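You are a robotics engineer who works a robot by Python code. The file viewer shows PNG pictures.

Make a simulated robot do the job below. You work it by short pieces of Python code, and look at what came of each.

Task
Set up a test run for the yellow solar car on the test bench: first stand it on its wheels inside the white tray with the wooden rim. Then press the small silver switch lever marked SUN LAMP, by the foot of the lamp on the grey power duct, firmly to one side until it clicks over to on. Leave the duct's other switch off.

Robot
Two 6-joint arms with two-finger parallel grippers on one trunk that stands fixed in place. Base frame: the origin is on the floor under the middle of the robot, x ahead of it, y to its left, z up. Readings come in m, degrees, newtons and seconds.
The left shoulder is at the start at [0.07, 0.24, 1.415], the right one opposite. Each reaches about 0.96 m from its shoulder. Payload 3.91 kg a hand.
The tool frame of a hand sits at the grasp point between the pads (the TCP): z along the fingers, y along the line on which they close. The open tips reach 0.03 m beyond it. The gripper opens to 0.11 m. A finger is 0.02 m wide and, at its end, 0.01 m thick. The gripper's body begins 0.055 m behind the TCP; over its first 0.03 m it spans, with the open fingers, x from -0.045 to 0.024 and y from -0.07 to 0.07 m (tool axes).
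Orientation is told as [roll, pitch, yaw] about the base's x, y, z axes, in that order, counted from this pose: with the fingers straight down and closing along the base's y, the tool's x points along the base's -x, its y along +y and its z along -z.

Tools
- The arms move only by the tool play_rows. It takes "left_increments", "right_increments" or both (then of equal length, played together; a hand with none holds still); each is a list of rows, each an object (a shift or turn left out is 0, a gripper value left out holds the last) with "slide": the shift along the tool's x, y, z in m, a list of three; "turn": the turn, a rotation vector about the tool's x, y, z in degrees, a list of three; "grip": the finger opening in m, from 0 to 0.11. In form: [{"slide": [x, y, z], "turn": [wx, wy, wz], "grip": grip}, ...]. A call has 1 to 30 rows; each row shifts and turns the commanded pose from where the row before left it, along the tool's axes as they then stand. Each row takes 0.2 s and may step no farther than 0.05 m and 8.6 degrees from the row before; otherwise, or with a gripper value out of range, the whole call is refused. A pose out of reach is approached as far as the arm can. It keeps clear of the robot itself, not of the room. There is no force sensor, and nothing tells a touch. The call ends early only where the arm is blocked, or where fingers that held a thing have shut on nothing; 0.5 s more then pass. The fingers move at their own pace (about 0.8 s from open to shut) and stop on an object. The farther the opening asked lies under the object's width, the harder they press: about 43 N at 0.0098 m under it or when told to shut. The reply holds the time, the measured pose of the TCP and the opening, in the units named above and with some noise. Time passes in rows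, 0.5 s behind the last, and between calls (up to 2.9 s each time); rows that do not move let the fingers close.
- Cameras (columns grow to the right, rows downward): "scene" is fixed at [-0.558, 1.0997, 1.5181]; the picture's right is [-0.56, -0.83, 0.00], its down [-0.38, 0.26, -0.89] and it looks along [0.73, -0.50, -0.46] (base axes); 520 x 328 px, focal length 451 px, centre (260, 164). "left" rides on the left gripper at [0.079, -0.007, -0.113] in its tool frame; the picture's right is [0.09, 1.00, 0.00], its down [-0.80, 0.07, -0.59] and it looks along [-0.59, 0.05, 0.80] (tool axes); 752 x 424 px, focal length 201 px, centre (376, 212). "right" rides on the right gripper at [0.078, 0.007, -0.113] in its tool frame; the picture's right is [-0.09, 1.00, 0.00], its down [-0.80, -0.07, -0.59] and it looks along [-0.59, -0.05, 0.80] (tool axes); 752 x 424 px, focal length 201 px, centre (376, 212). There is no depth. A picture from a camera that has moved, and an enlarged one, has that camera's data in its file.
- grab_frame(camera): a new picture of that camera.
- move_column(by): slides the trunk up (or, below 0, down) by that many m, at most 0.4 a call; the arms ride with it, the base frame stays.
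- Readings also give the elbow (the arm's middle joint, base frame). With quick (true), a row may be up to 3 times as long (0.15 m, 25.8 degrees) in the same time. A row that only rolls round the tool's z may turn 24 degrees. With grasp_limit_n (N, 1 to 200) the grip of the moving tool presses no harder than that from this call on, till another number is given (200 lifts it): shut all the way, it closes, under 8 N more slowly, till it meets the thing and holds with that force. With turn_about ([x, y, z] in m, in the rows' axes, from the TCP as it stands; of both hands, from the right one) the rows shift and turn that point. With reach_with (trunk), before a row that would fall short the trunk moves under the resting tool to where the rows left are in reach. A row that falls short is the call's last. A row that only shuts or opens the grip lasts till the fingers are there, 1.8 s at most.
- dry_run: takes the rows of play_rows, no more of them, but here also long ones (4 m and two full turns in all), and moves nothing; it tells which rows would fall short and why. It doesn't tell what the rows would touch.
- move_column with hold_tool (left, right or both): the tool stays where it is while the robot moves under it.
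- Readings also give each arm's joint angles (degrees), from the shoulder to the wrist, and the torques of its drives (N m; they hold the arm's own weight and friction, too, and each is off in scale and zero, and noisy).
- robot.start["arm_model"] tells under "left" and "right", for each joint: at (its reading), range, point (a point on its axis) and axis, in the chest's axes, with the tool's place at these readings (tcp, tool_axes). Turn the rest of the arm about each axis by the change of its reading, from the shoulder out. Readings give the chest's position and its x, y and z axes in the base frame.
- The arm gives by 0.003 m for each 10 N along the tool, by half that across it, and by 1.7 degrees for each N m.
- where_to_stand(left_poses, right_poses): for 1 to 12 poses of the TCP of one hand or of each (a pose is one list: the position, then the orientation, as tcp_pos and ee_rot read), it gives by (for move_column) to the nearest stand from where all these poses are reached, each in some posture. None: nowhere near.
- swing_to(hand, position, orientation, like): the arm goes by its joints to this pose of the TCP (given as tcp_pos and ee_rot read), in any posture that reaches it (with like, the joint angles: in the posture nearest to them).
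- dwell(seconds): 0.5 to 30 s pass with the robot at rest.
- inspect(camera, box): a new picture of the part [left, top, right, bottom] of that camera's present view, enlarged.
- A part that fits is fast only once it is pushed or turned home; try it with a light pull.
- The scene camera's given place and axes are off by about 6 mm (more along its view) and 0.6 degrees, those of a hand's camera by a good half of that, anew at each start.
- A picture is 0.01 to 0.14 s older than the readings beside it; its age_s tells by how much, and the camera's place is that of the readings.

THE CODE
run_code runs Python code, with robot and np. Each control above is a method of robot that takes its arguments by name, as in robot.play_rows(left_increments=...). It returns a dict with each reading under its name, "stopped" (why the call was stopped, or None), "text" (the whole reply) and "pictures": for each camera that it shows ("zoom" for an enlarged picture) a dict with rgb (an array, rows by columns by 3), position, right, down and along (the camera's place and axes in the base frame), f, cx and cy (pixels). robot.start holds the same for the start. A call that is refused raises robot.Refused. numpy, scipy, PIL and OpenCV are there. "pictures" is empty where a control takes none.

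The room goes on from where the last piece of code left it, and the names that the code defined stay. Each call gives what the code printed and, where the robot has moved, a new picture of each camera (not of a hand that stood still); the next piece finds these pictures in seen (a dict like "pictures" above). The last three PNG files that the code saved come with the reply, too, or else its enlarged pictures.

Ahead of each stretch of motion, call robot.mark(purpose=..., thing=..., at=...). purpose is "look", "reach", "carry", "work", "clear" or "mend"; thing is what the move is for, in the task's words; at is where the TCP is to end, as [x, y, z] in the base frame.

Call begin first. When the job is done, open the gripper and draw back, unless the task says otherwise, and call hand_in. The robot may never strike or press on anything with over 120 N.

Request:
begin()

```text
The code runs in /workdir/runs/start0.
time: 0.0
left_tcp_pos: [0.725, 0.2406, 1.1016]
left_ee_rot: [0.0, 0.1, 0.0]
left_width: 0.1099
left_joint angles: [47.8, 0.0, 0.0, 68.2, 0.0, -115.8, -0.1]
left_joint torques: [28.16, -0.56, 1.67, 7.14, -0.25, -0.13, 0.51]
left_elbow: [0.3867, 0.2406, 1.1517]
right_tcp_pos: [0.7244, -0.2398, 1.1011]
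right_ee_rot: [0.0, -0.2, 0.1]
right_width: 0.1104
right_joint angles: [47.9, 0.0, 0.0, 68.2, 0.0, -115.8, 0.0]
right_joint torques: [26.29, -0.24, -1.85, 7.82, -0.29, -0.06, 0.03]
right_elbow: [0.3861, -0.2427, 1.1538]
trunk travel left (down, up): [-0.91, 0.03]
chest position: [0.0061, -0.0009, 1.415]
chest axes: [[1.0, 0.0, -0.0041], [0.0, 1.0, 0.0], [0.0041, 0.0, 1.0]]
at 0 s; pictures: scene, right, left
```

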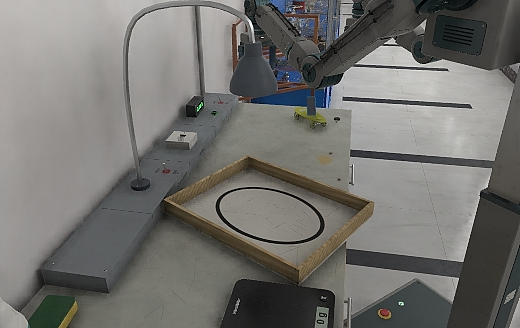

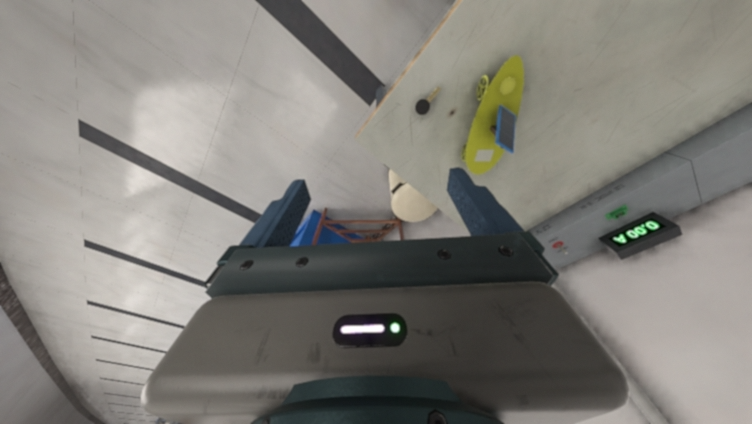

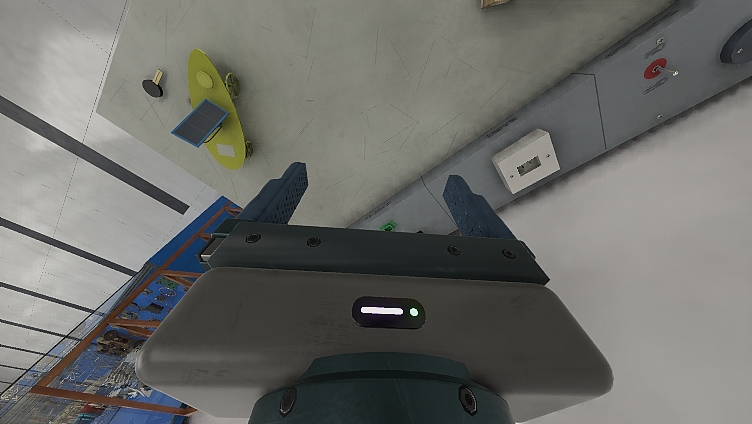

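```python
import json
print(robot.start.keys())
print(robot.start["arm_model"])
for k,p in robot.start["pictures"].items():
    print(k,{a:(np.round(b,4).tolist() if a!='rgb' else b.shape) for a,b in p.items() if not isinstance(b,str)})
from PIL import Image
r=robot.inspect(camera="scene",box=[270,70,370,140]); z1=r["pictures"]["zoom"]; Image.fromarray(z1["rgb"]).save("a.png")
r=robot.inspect(camera="scene",box=[110,140,210,205]); z2=r["pictures"]["zoom"]; Image.fromarray(z2["rgb"]).save("b.png")
r=robot.inspect(camera="left",box=[600,0,752,130]); z3=r["pictures"]["zoom"]; Image.fromarray(z3["rgb"]).save("c.png")
print({a:(np.round(b,4).tolist() if a!='rgb' else b.shape) for a,b in z3.items() if not isinstance(b,str)})
print(r["text"])
```

```text
dict_keys(['stopped', 'text', 'time', 'left_tcp_pos', 'left_ee_rot', 'left_width', 'left_joint angles', 'left_joint torques', 'left_elbow', 'right_tcp_pos', 'right_ee_rot', 'right_width', 'right_joint angles', 'right_joint torques', 'right_elbow', 'trunk travel left (down, up)', 'chest position', 'chest axes', 'pictures', 'arm_model'])
{'left': {'at': [47.81, 0.03, 0.0, 68.23, 0.02, -115.77, -0.08], 'range': [[-66.0, 170.0], [-23.0, 147.0], [0.0, 0.0], [2.0, 144.0], [-164.0, 164.0], [-115.0, 115.0], [-172.0, 172.0]], 'point': [[0.0642, 0.1658, 0.001], [0.0642, 0.24, 0.001], [0.1557, 0.24, -0.0813], [0.3825, 0.2402, -0.2583], [0.4946, 0.2402, -0.2252], [0.7141, 0.2403, -0.1169], [0.7146, 0.2403, -0.1719]], 'axis': [[0.0, -1.0, 0.0], [0.6686, 0.0, 0.7437], [0.0, 0.0, 0.0], [0.0004, -1.0, -0.0004], [-0.8967, -0.0002, -0.4426], [0.0002, -1.0, 0.0], [-0.0087, 0.0, 1.0]], 'slides': [False, False, False, False, False, False, False], 'tcp': [0.7158, 0.2403, -0.3068], 'tool_axes': [[-1.0, 0.0012, -0.0087], [0.0012, 1.0, 0.0], [0.0087,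 0.0, -1.0]]}, 'right': {'at': [47.87, 0.0, 0.0, 68.19, 0.01, -115.77, 0.04], 'range': [[-66.0, 170.0], [-23.0, 147.0], [0.0, 0.0], [2.0, 144.0], [-164.0, 164.0], [-115.0, 115.0], [-172.0, 172.0]], 'point': [[0.0642, -0.1658, 0.001], [0.0642, -0.24, 0.001], [0.1557, -0.24, -0.0812], [0.3827, -0.24, -0.258], [0.4949, -0.24, -0.2249], [0.7143, -0.24, -0.1164], [0.7148, -0.24, -0.1714]], 'axis': [[0.0, -1.0, 0.0], [-0.6678, 0.0, -0.7443], [0.0, 0.0, 0.0], [0.0, -1.0, 0.0], [0.8965, 0.0, 0.443], [0.0001, -1.0, -0.0001], [0.0091, 0.0001, -1.0]], 'slides': [False, False, False, False, False, False, False], 'tcp': [0.716, -0.24, -0.3064], 'tool_axes': [[-1.0, 0.0006, -0.0091], [0.0006, 1.0, 0.0001], [0.0091, 0.0001, -1.0]]}}
scene {'position': [-0.558, 1.0997, 1.5181], 'right': [-0.5627, -0.8267, 0.0], 'down': [-0.3831, 0.2607, -0.8862], 'along': [0.7325, -0.4987, -0.4634], 'f': 450.6, 'cx': 260.0, 'cy': 164.0, 'age_s': 0.115, 'rgb': (328, 520, 3)}
right {'position': [0.6458, -0.2322, 1.215], 'right': [0.0897, 0.996, -0.0011], 'down': [0.8008, -0.0714, 0.5947], 'along': [0.5922, -0.0542, -0.804], 'f': 201.0, 'cx': 376.0, 'cy': 212.0, 'age_s': 0.048, 'rgb': (424, 752, 3)}
left {'position': [0.6451, 0.2338, 1.2147], 'right': [-0.0871, 0.9962, -0.0008], 'down': [0.8006, 0.0704, 0.5951], 'along': [0.5929, 0.0512, -0.8037], 'f': 201.0, 'cx': 376.0, 'cy': 212.0, 'age_s': 0.038, 'rgb': (424, 752, 3)}
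{'position': [0.6451, 0.2338, 1.2147], 'right': [-0.0871, 0.9962, -0.0008], 'down': [0.8006, 0.0704, 0.5951], 'along': [0.5929, 0.0512, -0.8037], 'f': 655.7, 'cx': -474.3, 'cy': 691.4, 'age_s': 0.038, 'rgb': (424, 752, 3)}
3.26 times; it has an f, cx and cy of its own
at 0 s; pictures: a.png, b.png, c.png
```

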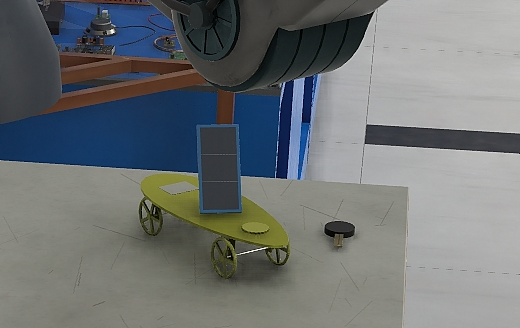

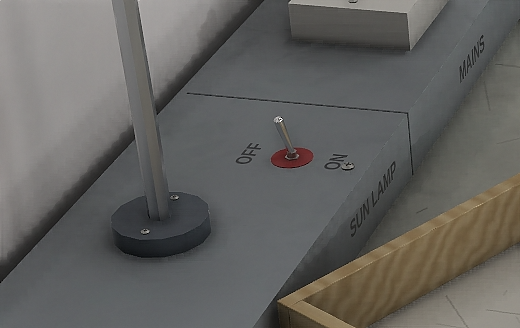

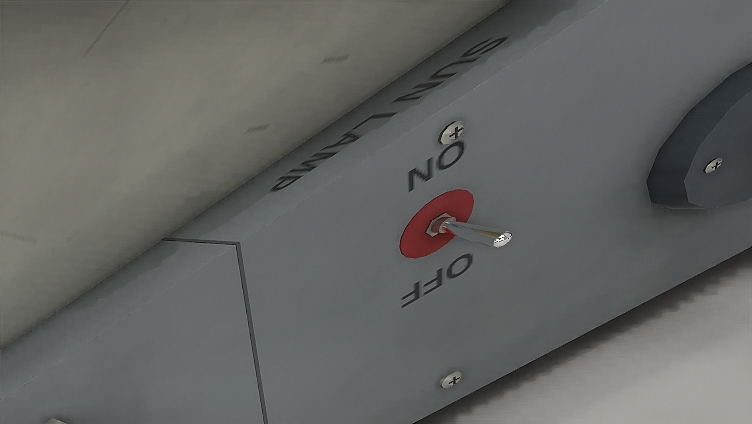

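```python
def zoom(cam,box,name):
    r=robot.inspect(camera=cam,box=box); z=r["pictures"]["zoom"]; 
    im=Image.fromarray(z["rgb"]); im.save(name); return z
def ray(p,u,v):
    d=np.array(p['along'])+np.array(p['right'])*(u-p['cx'])/p['f']+np.array(p['down'])*(v-p['cy'])/p['f']
    return np.array(p['position'],float),d/np.linalg.norm(d)
def proj(p,X):
    d=np.array(X,float)-np.array(p['position']); z=d@np.array(p['along'])
    return np.array([p['cx']+p['f']*(d@np.array(p['right']))/z,p['cy']+p['f']*(d@np.array(p['down']))/z]).T
def tri(*obs):
    A=np.zeros((3,3));b=np.zeros(3);R=[]
    for p,u,v in obs:
        o,d=ray(p,u,v);M=np.eye(3)-np.outer(d,d);A+=M;b+=M@o;R.append((o,M))
    X=np.linalg.solve(A,b)
    return np.round(X,4),[round(float(np.linalg.norm(M@(X-o))),4) for o,M in R]
def onz(p,u,v,z):
    o,d=ray(p,u,v);return np.round(o+d*(z-o[2])/d[2],4)
S0=robot.start["pictures"]
zl=zoom("left",[130,35,290,180],"a.png")
zr=zoom("right",[410,45,570,185],"b.png")
zs=zoom("scene",[285,88,345,132],"c.png")
for z in (zl,zr,zs):print(z['f'],z['cx'],z['cy'])
```

```text
587.9 861.4 517.6
608.9 30.7 505.8
3358.9 -150.0 566.5
at 0 s; pictures: a.png, b.png, c.png
```

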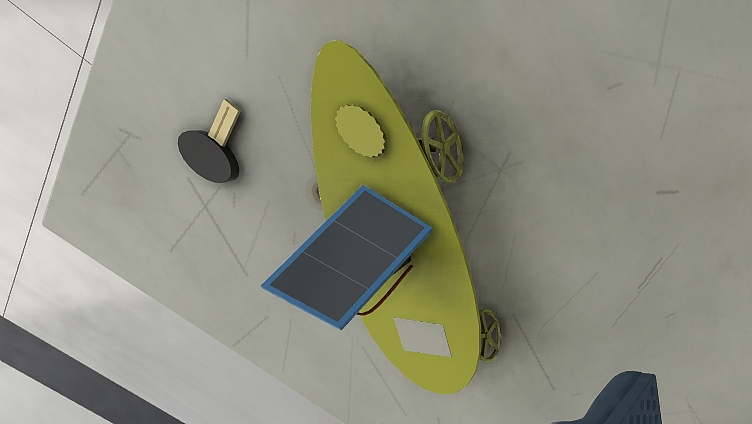

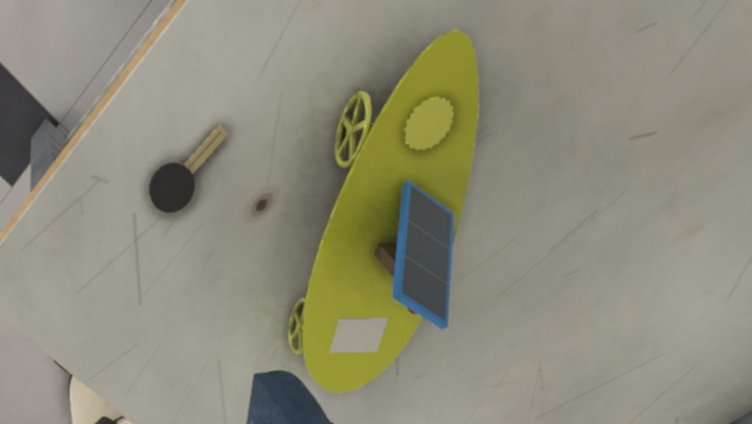

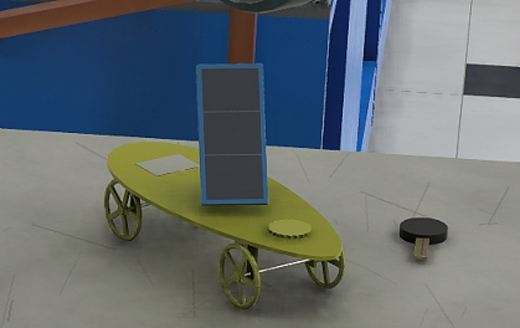

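```python
P={}
P['gear']=tri((zl,360,130),(zr,429,123),(zs,290,227))
P['gearLR']=tri((zl,360,130),(zr,429,123))
P['st1']=tri((zl,394,318),(zr,338,319))
P['st2']=tri((zl,443,324),(zr,388,318))
P['st3']=tri((zl,451,357),(zr,378,351))
P['st4']=tri((zl,404,350),(zr,330,352))
P['nose']=tri((zl,335,40),(zr,459,30))
P['tail']=tri((zl,450,393),(zr,335,392))
P['pBR']=tri((zl,363,185),(zr,407,182),(zs,268,203))
P['pBL']=tri((zl,432,228),(zr,455,215),(zs,201,204))
P['pTL']=tri((zl,341,329),(zr,447,327),(zs,196,64))
P['pTR']=tri((zl,262,286),(zr,394,295),(zs,263,64))
P['wFL']=tri((zl,443,146),(zs,239,276))
P['wFR']=tri((zr,353,129),(zs,325,260))
P['wRL']=tri((zl,488,335),(zs,122,210))
P['key']=tri((zl,206,156),(zr,172,188),(zs,423,226))
P['keytip']=tri((zl,231,104),(zr,223,131),(zs,421,257))
P['corner']=tri((zl,43,226),(S0['right'],355,136))
P['swbase']=tri((z3,438,224),(z2,292,157))
P['swtip']=tri((z3,502,239),(z2,279,121))
P['screwON']=tri((z3,452,132),(z2,348,166))
P['lampscrew']=tri((z3,714,165),(z2,174,197))
for k,v in P.items():print(k,v)
za=zoom("scene",[150,140,390,290],"a.png")
zb=zoom("scene",[110,0,300,120],"b.png")
zc=zoom("left",[440,0,600,90],"c.png")
```

```text
gear (array([ 0.6898, -0.0307,  0.8471]), [0.0041, 0.0023, 0.0034])
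gearLR (array([ 0.6904, -0.0294,  0.8426]), [0.0019, 0.0019])
st1 (array([ 0.7933, -0.053 ,  0.8384]), [0.0019, 0.0019])
st2 (array([ 0.7946, -0.0227,  0.8393]), [0.0023, 0.0023])
st3 (array([ 0.816 , -0.024 ,  0.8402]), [0.002, 0.002])
st4 (array([ 0.8144, -0.0541,  0.8391]), [0.0021, 0.0021])
nose (array([ 0.6528, -0.0261,  0.8424]), [0.0017, 0.0017])
tail (array([ 0.8481, -0.0406,  0.83  ]), [0.0023, 0.0023])
pBR (array([ 0.7155, -0.0368,  0.8511]), [0.0043, 0.0025, 0.0034])
pBL (array([ 0.7344, -0.0062,  0.8514]), [0.0041, 0.0025, 0.0031])
pTL (array([ 0.7733, -0.0312,  0.913 ]), [0.0048, 0.002, 0.0039])
pTR (array([ 0.7544, -0.0621,  0.9123]), [0.005, 0.002, 0.0042])
wFL (array([6.931e-01, 5.000e-04, 8.270e-01]), [0.0023, 0.0023])
wFR (array([ 0.6927, -0.0608,  0.8238]), [0.0016, 0.0016])
wRL (array([ 0.8002, -0.0046,  0.8286]), [0.0026, 0.0026])
key (array([ 0.715 , -0.1535,  0.8109]), [0.0047, 0.0018, 0.0039])
keytip (array([ 0.6877, -0.1261,  0.8086]), [0.0042, 0.0024, 0.0037])
corner (array([ 0.7624, -0.2855,  0.798 ]), [0.003, 0.003])
swbase (array([0.6171, 0.648 , 0.8506]), [0.0026, 0.0026])
swtip (array([0.6214, 0.6523, 0.875 ]), [0.0024, 0.0024])
screwON (array([0.5872, 0.6245, 0.8508]), [0.0025, 0.0025])
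lampscrew (array([0.5893, 0.7329, 0.862 ]), [0.003, 0.003])
at 0 s; pictures: a.png, b.png, c.png
```

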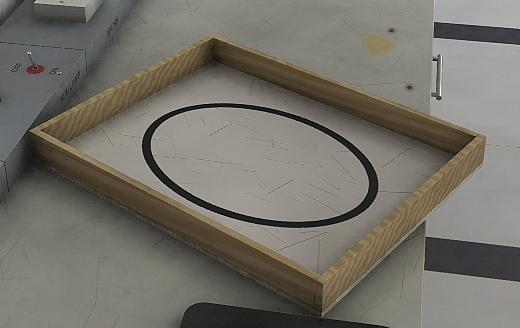

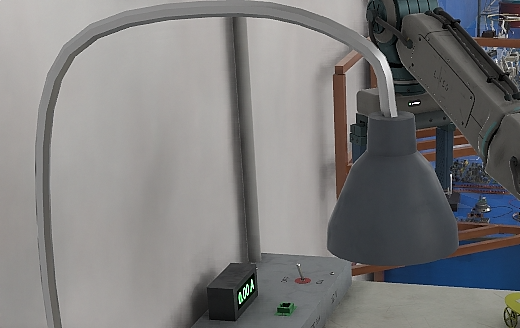

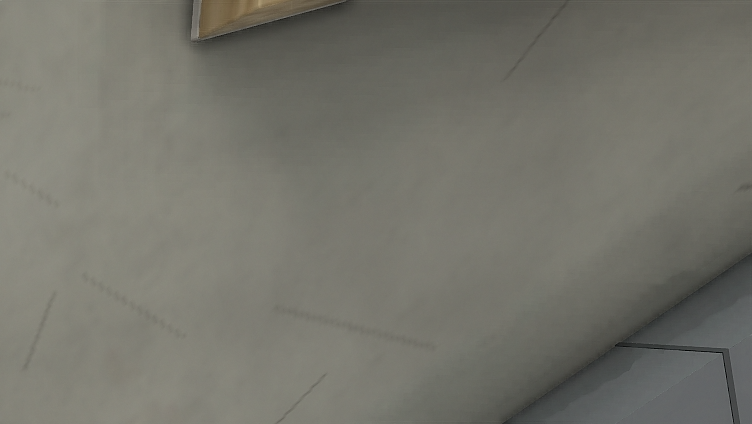

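```python
for z in (0.80,0.805):
    print(z,'near bottom',onz(za,322,316,z),'right bottom',onz(za,484,163,z),'leftcam corner',onz(zc,192,40,z))
for z in (0.84,0.845,0.85):
    print(z,[onz(za,*uv,z).tolist() for uv in [(30,131),(214,35),(487,137),(322,282)]])
for z in (0.805,0.81):
    print('ring',[onz(za,*uv,z).tolist() for uv in [(143,146),(378,187),(225,103),(292,227)]], 'floor far corner',onz(za,214,60,z))
sc=S0['scene']
base=onz(z2,159,216,0.862);print('lamp base',base)
# ray through shade bottom centre
for name,uv in dict(shadebot=(393,245),shadetop=(391,116),arctop=(210,10),poleTop=(45,140),pole=(54,325)).items():
    o,d=ray(zb,*uv)
    print(name,[np.round(o+d*t,3).tolist() for t in (1.0,1.1,1.15,1.2,1.25,1.3)])
```

```text
0.8 near bottom [0.0369 0.5885 0.8   ] right bottom [0.1411 0.2352 0.8   ] leftcam corner [0.5676 0.3811 0.8   ]
0.805 near bottom [0.0327 0.5921 0.805 ] right bottom [0.1363 0.2412 0.805 ] leftcam corner [0.5685 0.3793 0.805 ]
0.84 [[0.4865, 0.7165, 0.84], [0.5865, 0.3662, 0.84], [0.1417, 0.2357, 0.84], [0.0431, 0.5856, 0.84]]
0.845 [[0.4788, 0.7193, 0.845], [0.578, 0.3717, 0.845], [0.1366, 0.2421, 0.845], [0.0386, 0.5894, 0.845]]
0.85 [[0.4711, 0.7222, 0.85], [0.5696, 0.3771, 0.85], [0.1314, 0.2485, 0.85], [0.0342, 0.5932, 0.85]]
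ring [[0.4206, 0.5873, 0.805], [0.1734, 0.3905, 0.805], [0.4531, 0.4345, 0.805], [0.1695, 0.5279, 0.805]] floor far corner [0.5724 0.3758 0.805 ]
ring [[0.4137, 0.5909, 0.81], [0.1683, 0.3955, 0.81], [0.446, 0.4391, 0.81], [0.1644, 0.5319, 0.81]] floor far corner [0.5645 0.3809 0.81  ]
lamp base [0.578  0.7488 0.862 ]
shadebot [[0.235, 0.577, 1.205], [0.314, 0.524, 1.174], [0.354, 0.498, 1.158], [0.393, 0.472, 1.143], [0.433, 0.446, 1.127], [0.473, 0.42, 1.111]]
shadetop [[0.257, 0.563, 1.302], [0.339, 0.509, 1.28], [0.38, 0.482, 1.269], [0.421, 0.456, 1.258], [0.461, 0.429, 1.247], [0.502, 0.402, 1.237]]
arctop [[0.336, 0.674, 1.38], [0.426, 0.632, 1.366], [0.47, 0.61, 1.36], [0.515, 0.589, 1.353], [0.56, 0.568, 1.346], [0.605, 0.546, 1.339]]
poleTop [[0.37, 0.803, 1.293], [0.463, 0.773, 1.27], [0.509, 0.758, 1.259], [0.555, 0.743, 1.248], [0.602, 0.728, 1.237], [0.648, 0.713, 1.225]]
pole [[0.335, 0.827, 1.16], [0.424, 0.799, 1.124], [0.469, 0.786, 1.106], [0.513, 0.772, 1.088], [0.558, 0.758, 1.07], [0.603, 0.745, 1.052]]
at 0 s; pictures: none, as the robot has not moved
```

```python
import cv2
L=robot.grab_frame(camera="left")["pictures"]["left"]
def ortho(p,z,x0,x1,y0,y1,res):
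    # image: up=+x, left=+y
    xs=np.arange(x1,x0,-res); ys=np.arange(y1,y0,-res)
    X,Y=np.meshgrid(xs,ys,indexing='ij')
    pts=np.stack([X,Y,np.full_like(X,z)],-1).reshape(-1,3)
    uv=proj(p,pts).reshape(len(xs),len(ys),2).astype(np.float32)
    return cv2.remap(np.ascontiguousarray(p['rgb']),uv[...,0],uv[...,1],cv2.INTER_LINEAR)
def grid(im,x0,x1,y0,y1,res,step):
    im=im.copy()
    for x in np.arange(np.ceil(x0/step)*step,x1,step):
        r=int(round((x1-x)/res)); cv2.line(im,(0,r),(im.shape[1],r),(255,0,0),1); cv2.putText(im,"%.2f"%x,(0,r-2),0,0.35,(255,255,255),1)
    for y in np.arange(np.ceil(y0/step)*step,y1,step):
        c=int(round((y1-y)/res)); cv2.line(im,(c,0),(c,im.shape[0]),(255,0,0),1); cv2.putText(im,"%.2f"%y,(c+1,10),0,0.35,(255,255,255),1)
    return im
bx=(0.63,0.87,-0.10,0.04,0.0004)
Image.fromarray(np.hstack([grid(ortho(z,h,*bx),*bx,0.02) for z,h in ((zl,0.8395),(zr,0.8395),(zs,0.846))])).save("a.png")
bx=(0.45,1.15,-0.1,0.85,0.001)
Image.fromarray(grid(ortho(L,0.85,*bx),*bx,0.1)).save("b.png")
bx=(-0.1,1.2,-0.3,1.2,0.0016)
Image.fromarray(grid(ortho(sc,0.85,*bx),*bx,0.1)).save("c.png")
```

```text
at 0 s; pictures: a.png, b.png, c.png
```

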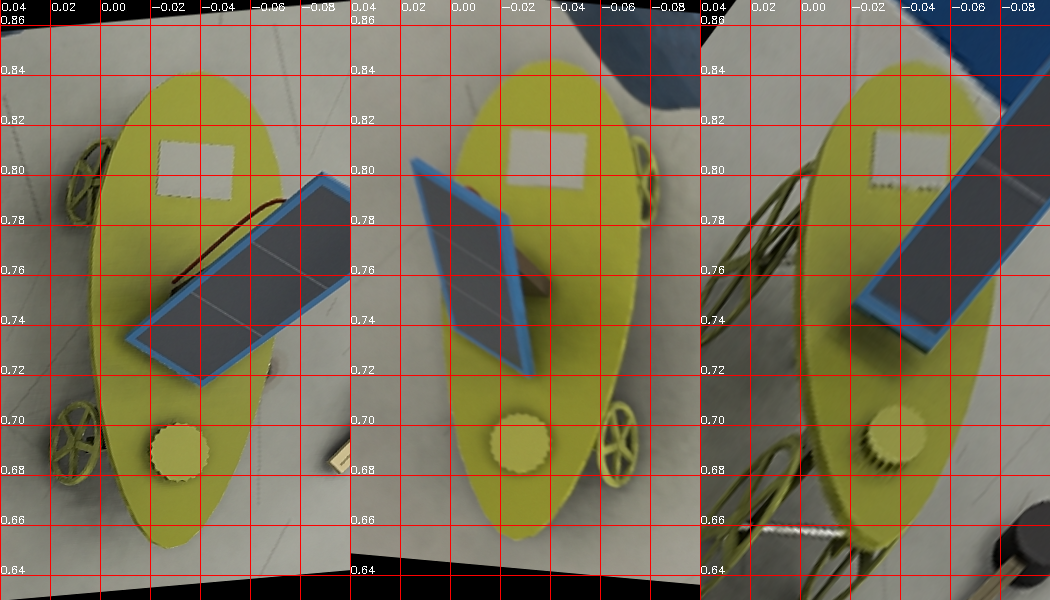

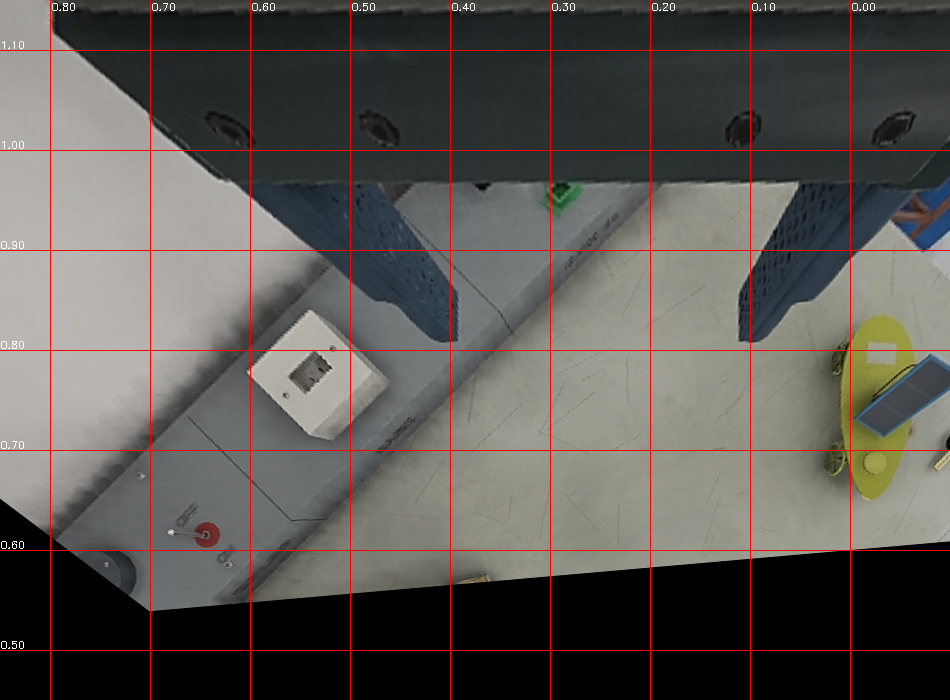

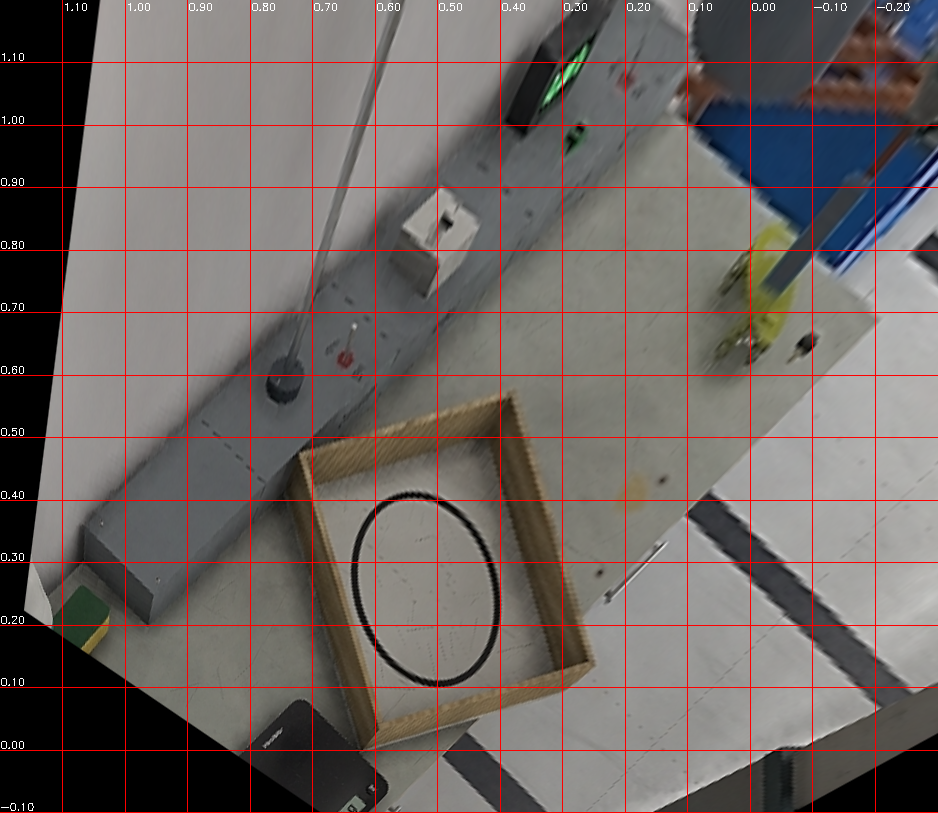

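```python
from scipy.spatial.transform import Rotation as Ro, Slerp
from scipy.optimize import least_squares
AM=robot.start['arm_model']['left']
R0=np.diag([-1.,1,-1])
def rpy2R(r): return Ro.from_euler('xyz',r,degrees=True).as_matrix()@R0
def R2rpy(R): return Ro.from_matrix(R@R0.T).as_euler('xyz',degrees=True)
chest_p=np.array(robot.start['chest position']); chest_R=np.array(robot.start['chest axes']).T
def fk(q,dz=0):
    R=np.eye(3);t=np.zeros(3);pts=[]
    for i in range(7):
        p=np.array(AM['point'][i]);a=np.array(AM['axis'][i])
        pts.append(R@p+t)
        if np.linalg.norm(a)>0:
            Ri=Ro.from_rotvec(a/np.linalg.norm(a)*np.radians(q[i]-AM['at'][i])).as_matrix()
            t=R@(p-Ri@p)+t;R=R@Ri
    tcp=R@np.array(AM['tcp'])+t;T=R@np.array(AM['tool_axes']).T
    W=lambda x:chest_R@x+chest_p+[0,0,dz]
    return W(tcp),chest_R@T,[W(p) for p in pts]
q0=np.array(robot.start['left_joint angles'])
p,R,pts=fk(q0);print(p,R2rpy(R),pts[3])
idx=[0,1,3,4,5,6]
def ik(p,R,qi,dz=0):
    def f(x):
        q=np.zeros(7);q[idx]=x;a,B,_=fk(q,dz)
        return np.r_[(a-p)*100,Ro.from_matrix(B@R.T).as_rotvec()*20]
    s=least_squares(f,np.array(qi,float)[idx]);q=np.zeros(7);q[idx]=s.x
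    return q,s.cost
np.set_printoptions(precision=4,suppress=True,linewidth=170)
for th in (25,30,35,40):
  for dz in (0.03,0,-0.03):
    R=rpy2R([0,-th,-4]); g=np.array([0.757,-0.034,0.838])-0.015*R[:,2]
    q,c=ik(g,R,[45,-15,0,40,0,-60,0],dz); q2,c2=ik(g-0.06*R[:,2],R,q,dz)
    print(th,dz,g,np.round(q,1),round(c,4),np.round(q2,1))
print(rpy2R([0,-35,-4]))
for yaw in (-20,0,16,30,45):
    R=rpy2R([0,-35,yaw]); q,c=ik(np.array([0.32,0.465,0.856]),R,[0,25,0,90,0,-60,0]); print(yaw,np.round(q,1),round(c,4),fk(q)[2][3],fk(q)[2][5])
print(robot.where_to_stand(left_poses=[[0.748,-0.0335,0.850,0,-35,-4],[0.32,0.465,0.856,0,-35,16]])['text'])
```

```text
[0.72046234 0.23909825 1.10497689] [-0.00219266 -0.19355069 -0.10219109] [0.38749552 0.23908529 1.15507635]
25 0.03 [ 0.7507 -0.0336  0.8516] [ 51.7 -19.9   0.    6.  -27.2 -35.9  27.8] 0.3775 [ 72.8 -22.    0.  -30.6 -35.5 -22.7  46.2]
25 0 [ 0.7507 -0.0336  0.8516] [ 46.7 -20.7   0.   20.3 -24.8 -45.9  22.1] 0.0 [ 34.9 -23.6   0.   49.  -24.6 -62.   12.8]
25 -0.03 [ 0.7507 -0.0336  0.8516] [ 42.5 -21.7   0.   32.8 -23.7 -53.8  17.7] 0.0 [ 34.4 -24.6   0.   54.2 -24.7 -66.6  11. ]
30 0.03 [ 0.7495 -0.0335  0.851 ] [ 50.6 -20.1   0.    6.  -33.1 -31.8  32.7] 0.0151 [ 31.8 -23.3   0.   47.4 -27.1 -52.7  14.6]
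30 0 [ 0.7495 -0.0335  0.851 ] [ 41.5 -21.2   0.   28.2 -27.6 -43.8  21.6] 0.0 [ 30.9 -24.3   0.   53.5 -26.8 -57.5  12.1]
30 -0.03 [ 0.7495 -0.0335  0.851 ] [ 38.6 -22.1   0.   38.  -26.2 -50.3  17.5] 0.0 [ 30.5 -25.4   0.   58.5 -26.8 -61.9  10.2]
35 0.03 [ 0.7484 -0.0334  0.8503] [ 43.3 -20.4   0.   18.1 -35.6 -31.9  31.1] 0.0 [ 28.2 -23.7   0.   50.9 -29.4 -47.7  14.6]
35 0 [ 0.7484 -0.0334  0.8503] [ 37.8 -21.5   0.   32.9 -30.7 -40.1  22.2] 0.0 [ 27.3 -24.9   0.   56.8 -28.8 -52.2  11.8]
35 -0.03 [ 0.7484 -0.0334  0.8503] [ 35.4 -22.5   0.   41.7 -28.8 -45.9  17.8] 0.0 [ 26.9 -26.1   0.   61.8 -28.6 -56.5   9.6]
40 0.03 [ 0.7474 -0.0333  0.8495] [ 39.4 -20.6   0.   23.2 -40.3 -28.6  33.4] 0.0 [ 25.1 -24.    0.   53.3 -31.8 -42.   15.3]
40 0 [ 0.7474 -0.0333  0.8495] [ 34.9 -21.7   0.   35.9 -34.2 -35.5  23.9] 0.0 [ 24.1 -25.3   0.   59.2 -30.7 -46.4  12. ]
40 -0.03 [ 0.7474 -0.0333  0.8495] [ 32.6 -22.8   0.   44.3 -31.5 -41.   18.7] 0.0 [ 23.6 -26.5   0.   64.2 -30.2 -50.6   9.3]
[[-0.8172  0.0698  0.5722]
 [ 0.0571  0.9976 -0.04  ]
 [-0.5736  0.     -0.8192]]
-20 [-40.2  50.9   0.  104.6  52.7 -25.2 -14.2] 0.0 [-0.0812  0.5575  1.2054] [0.2176 0.5023 1.0115]
0 [-40.   45.9   0.  108.5  21.2 -30.8  26.4] 0.0 [-0.0979  0.5334  1.1842] [0.211  0.465  1.0115]
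16 [-38.1  40.6   0.  110.8   6.9 -40.6  46.4] 0.0 [-0.1062  0.506   1.1585] [0.2153 0.435  1.0115]
30 [-35.5  35.7   0.  112.   -0.9 -50.3  58.3] 0.0 [-0.107   0.4783  1.133 ] [0.2256 0.4105 1.0115]
45 [-32.   30.6   0.  112.3  -6.9 -61.   68.5] 0.0 [-0.0997  0.4481  1.106 ] [0.2429 0.388  1.0115]
by: None
at 0 s; pictures: scene
```

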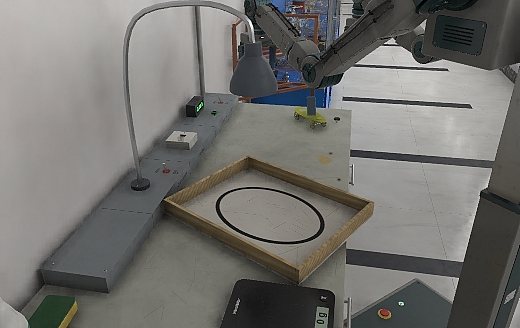

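```python
_=zoom("scene",[230,0,380,100],"a.png")
_=zoom("left",[220,140,540,260],"b.png")
zs2=zoom("left",[190,60,270,175],"c.png")
```

```text
at 0 s; pictures: a.png, b.png, c.png
```

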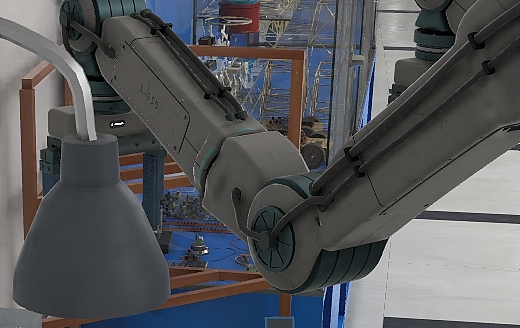

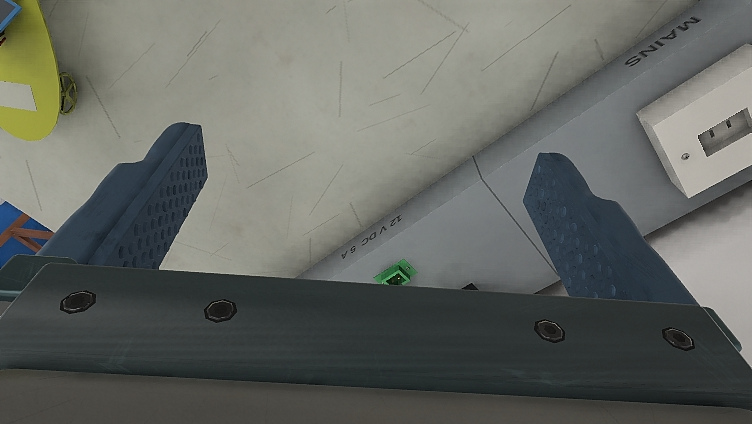

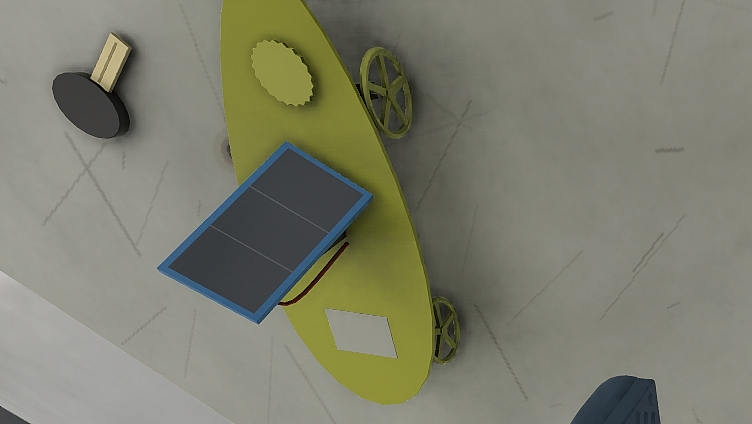

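```python
def row_between(p0,Ra,p1,Rb,grip=None):
    r={"slide":(Ra.T@(np.array(p1)-p0)).tolist(),"turn":np.degrees(Ro.from_matrix(Ra.T@Rb).as_rotvec()).tolist()}
    if grip is not None:r["grip"]=float(grip)
    return r
pc=np.array(robot.start['left_tcp_pos']);Rc=rpy2R(robot.start['left_ee_rot'])
for pose in ([0.748,-0.0335,0.850,0,-35,-4],[0.748,-0.0335,0.850,-6,-35,-4],[0.748,-0.0335,0.850,-10,-30,-8],[0.32,0.465,0.856,0,-35,16],[0.32,0.465,0.856,0,-35,45]):
    print(pose,robot.where_to_stand(left_poses=[pose])['text'])
    print(robot.dry_run(left_increments=[row_between(pc,Rc,pose[:3],rpy2R(pose[3:]))])['text'])
```

```text
[0.748, -0.0335, 0.85, 0, -35, -4] by: None
left hand would fall short: row 1 (row 1: the arm would meet the robot's body; short by 0.133 m and 13.0 degrees; the last pose is in reach with the trunk moved by -0.8 m; with reach_with the robot looks for a place from which the rows are in reach)
[0.748, -0.0335, 0.85, -6, -35, -4] by: None
left hand would fall short: row 1 (row 1: the arm would meet the robot's body; short by 0.114 m and 11.0 degrees; the last pose is in reach with the trunk moved by -0.75 m; with reach_with the robot looks for a place from which the rows are in reach)
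[0.748, -0.0335, 0.85, -10, -30, -8] by: -0.7
left hand would fall short: row 1 (row 1: the arm would meet the robot's body; short by 0.045 m and 4.0 degrees; the last pose is in reach with the trunk moved by -0.65 m; with reach_with the robot looks for a place from which the rows are in reach)
[0.32, 0.465, 0.856, 0, -35, 16] by: 0.0
every row is in reach
[0.32, 0.465, 0.856, 0, -35, 45] by: 0.0
every row is in reach
at 0 s; pictures: scene
```

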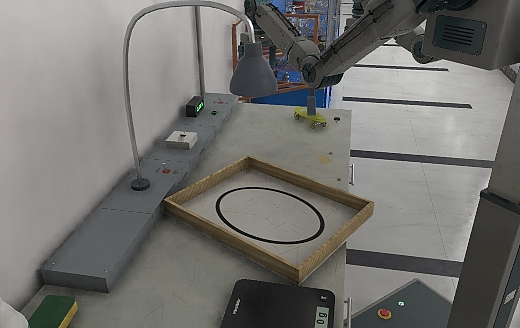

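```python
import re
def interp(p0,Ra,p1,Rb,s):
    return np.array(p0)*(1-s)+np.array(p1)*s, Ra@Ro.from_rotvec(Ro.from_matrix(Ra.T@Rb).as_rotvec()*s).as_matrix()
def test(p,R,hand='left',p0=None,Ra=None,show=True):
    p0=pc if p0 is None else p0;Ra=Rc if Ra is None else Ra
    t=robot.dry_run(**{hand+'_increments':[row_between(p0,Ra,p,R)]})['text']
    m=re.search(r'short by ([\d.]+) m',t)
    s=1-float(m.group(1))/np.linalg.norm(np.array(p)-p0) if m else 1
    a,B=interp(p0,Ra,p,R,s);q,c=ik(a,B,[45,-10,0,50,-10,-70,0])
    if show:print(np.round(p,3),np.round(R2rpy(R)),'s=%.2f'%s,np.round(a,3),np.round(q,1),t[28:110])
    return s,q
for pose in ([0.748,-0.0335,0.850,0,-35,-4],[0.748,-0.0335,0.850,-6,-35,-4],[0.748,-0.0335,0.850,-10,-30,-8],
  [0.75,-0.1,0.95,0,-20,0],[0.75,-0.1,1.0,0,0,0],[0.75,-0.1,1.1,0,0,0],[0.75,-0.1,1.2,0,-20,0],[0.75,-0.1,1.3,0,-30,0],[0.75,-0.1,1.4,0,-40,0],[0.8,-0.1,1.2,0,0,0],[0.78,-0.1,1.1,0,0,0]):
    test(np.array(pose[:3]),rpy2R(pose[3:]))
```

```text
[ 0.748 -0.034  0.85 ] [  0. -35.  -4.] s=0.64 [0.74  0.064 0.94 ] [ 34.8 -16.2   0.   59.2 -15.3 -72.5   6. ] row 1 (row 1: the arm would meet the robot's body; short by 0.133 m and 13.0 degre
[ 0.748 -0.034  0.85 ] [ -6. -35.  -4.] s=0.69 [0.741 0.05  0.927] [ 34.2 -16.    0.   57.8 -11.  -68.4   4.1] row 1 (row 1: the arm would meet the robot's body; short by 0.114 m and 11.0 degre
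[ 0.748 -0.034  0.85 ] [-10. -30.  -8.] s=0.88 [ 0.745 -0.     0.88 ] [ 36.8 -17.1   0.   44.5  -5.6 -56.   -0.1] row 1 (row 1: the arm would meet the robot's body; short by 0.045 m and 4.0 degree
[ 0.75 -0.1   0.95] [  0. -20.   0.] s=0.61 [0.74  0.034 1.01 ] [ 43.2 -19.1   0.   56.3 -16.3 -88.9  10.5] row 1 (row 1: the arm would meet the robot's body; short by 0.147 m and 8.0 degree
[ 0.75 -0.1   1.  ] [0. 0. 0.] s=0.90 [ 0.747 -0.066  1.01 ] [ 69.3 -23.2   0.    6.   -8.2 -76.6  23.8] row 1 (row 1: joint 2, 3 at its end (1 is at the shoulder); short by 0.036 m and 0
[ 0.75 -0.1   1.1 ] [0. 0. 0.] s=0.82 [ 0.746 -0.04   1.1  ] [  60.3  -23.3    0.    37.9  -11.5 -100.1   18.5] row 1 (row 1: joint 2 at its end (1 is at the shoulder); short by 0.06 m and 0.0 d
[ 0.75 -0.1   1.2 ] [  0. -20.   0.] s=0.62 [0.74  0.03  1.162] [  51.2  -21.4    0.    66.4  -17.2 -106.5    8.8] row 1 (row 1: the arm would meet the robot's body; short by 0.136 m and 8.0 degree
[ 0.75 -0.1   1.3 ] [  0. -30.   0.] s=0.59 [0.74  0.041 1.218] [  52.6  -21.8    0.    73.   -18.8 -109.     6.6] row 1 (row 1: the arm would meet the robot's body; short by 0.163 m and 12.0 degre
[ 0.75 -0.1   1.4 ] [  0. -40.   0.] s=0.07 [0.727 0.215 1.124] [  48.7   -2.5    0.    69.7   -1.9 -115.5    0.9] row 1 (row 1: joint 5 at its end (1 is at the shoulder); short by 0.42 m and 37.0 
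[ 0.8 -0.1  1.2] [0. 0. 0.] s=0.85 [ 0.788 -0.047  1.185] [ 83.7 -21.7   0.    6.   -2.3 -89.7  21.6] row 1 (row 1: joint 2, 3 at its end (1 is at the shoulder); short by 0.056 m and 0
[ 0.78 -0.1   1.1 ] [0. 0. 0.] s=0.89 [ 0.774 -0.062  1.1  ] [ 76.8 -22.9   0.    6.   -5.1 -83.1  22.9] row 1 (row 1: joint 2, 3 at its end (1 is at the shoulder); short by 0.038 m and 0
at 0 s; pictures: scene
```

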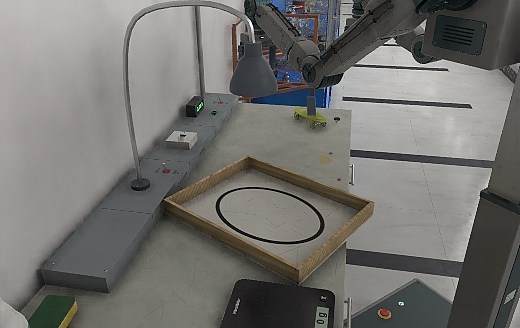

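```python
n=np.array([1,1,0])/2**.5; tt=np.array([1,-1,0])/2**.5
def onplane(p,u,v,P0,N):
    o,d=ray(p,u,v);return o+d*((np.array(P0)-o)@N)/(d@N)
arc=[onplane(zb,*uv,base,tt) for uv in [(54,325),(44,200),(44,120),(55,68),(100,27),(160,12),(225,7),(300,17),(360,45),(383,72),(391,116),(393,245)]]
for a in arc:print(a,round((a-base)@n,3))
SH=np.array([0.3375,0.5085])
def seg(a,b,k): return np.array(a)+np.linspace(0,1,k)[:,None]*(np.array(b)-np.array(a))
def spheres(q,dz,w=0.11):
    p,R,pts=fk(q,dz);S=[]
    for x in seg(pts[1],pts[3],12):S.append((*x,0.058,0))
    S.append((*pts[3],0.068,1))
    for x,r in zip(seg(pts[4],pts[5],9),np.linspace(0.056,0.05,9)):S.append((*x,r,2))
    S.append((*((pts[3]+pts[4])/2),0.058,2))
    for z in (-0.16,-0.13):S.append((*(p+R@[0,0,z]),0.042,3))
    for y in (-0.03,0,0.03):
        for z in (-0.11,-0.085):S.append((*(p+R@[-0.01,y,z]),0.04,4))
    S.append((*(p+R@[0.08,0,-0.122]),0.03,5))
    for sg in (-1,1):
        for z in (-0.045,-0.025,-0.005,0.01,0.021):S.append((*(p+R@[0,sg*(w/2+0.008),z]),0.01,6))
    return np.array(S)
im=cv2.resize(np.ascontiguousarray(sc['rgb']),None,fx=2.5,fy=2.5,interpolation=cv2.INTER_CUBIC)
for s in spheres(q0,0):
    uv=proj(sc,s[:3])*2.5; d=(s[:3]-sc['position'])@np.array(sc['along'])
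    cv2.circle(im,(int(uv[0]),int(uv[1])),int(s[3]/d*sc['f']*2.5),(255,255,0),1)
for z,r in ((1.165,0.061),(1.245,0.026),(1.275,0.022)):
    c=np.array([[SH[0]+r*np.cos(a),SH[1]+r*np.sin(a),z] for a in np.linspace(0,2*np.pi,40)])
    cv2.polylines(im,[(proj(sc,c)*2.5).astype(np.int32)],False,(255,0,0),1)
Image.fromarray(im).save("a.png")
```

```text
[0.5806 0.7514 1.0612] 0.004
[0.5748 0.7456 1.188 ] -0.004
[0.567  0.7378 1.263 ] -0.016
[0.5547 0.7255 1.3097] -0.033
[0.5214 0.6922 1.346 ] -0.08
[0.4814 0.6522 1.36  ] -0.137
[0.4399 0.6107 1.3656] -0.195
[0.3935 0.5643 1.3593] -0.261
[0.3572 0.528  1.3382] -0.312
[0.3433 0.5141 1.3167] -0.332
[0.3386 0.5094 1.28  ] -0.339
[0.3379 0.5087 1.1646] -0.34
at 0 s; pictures: a.png
```

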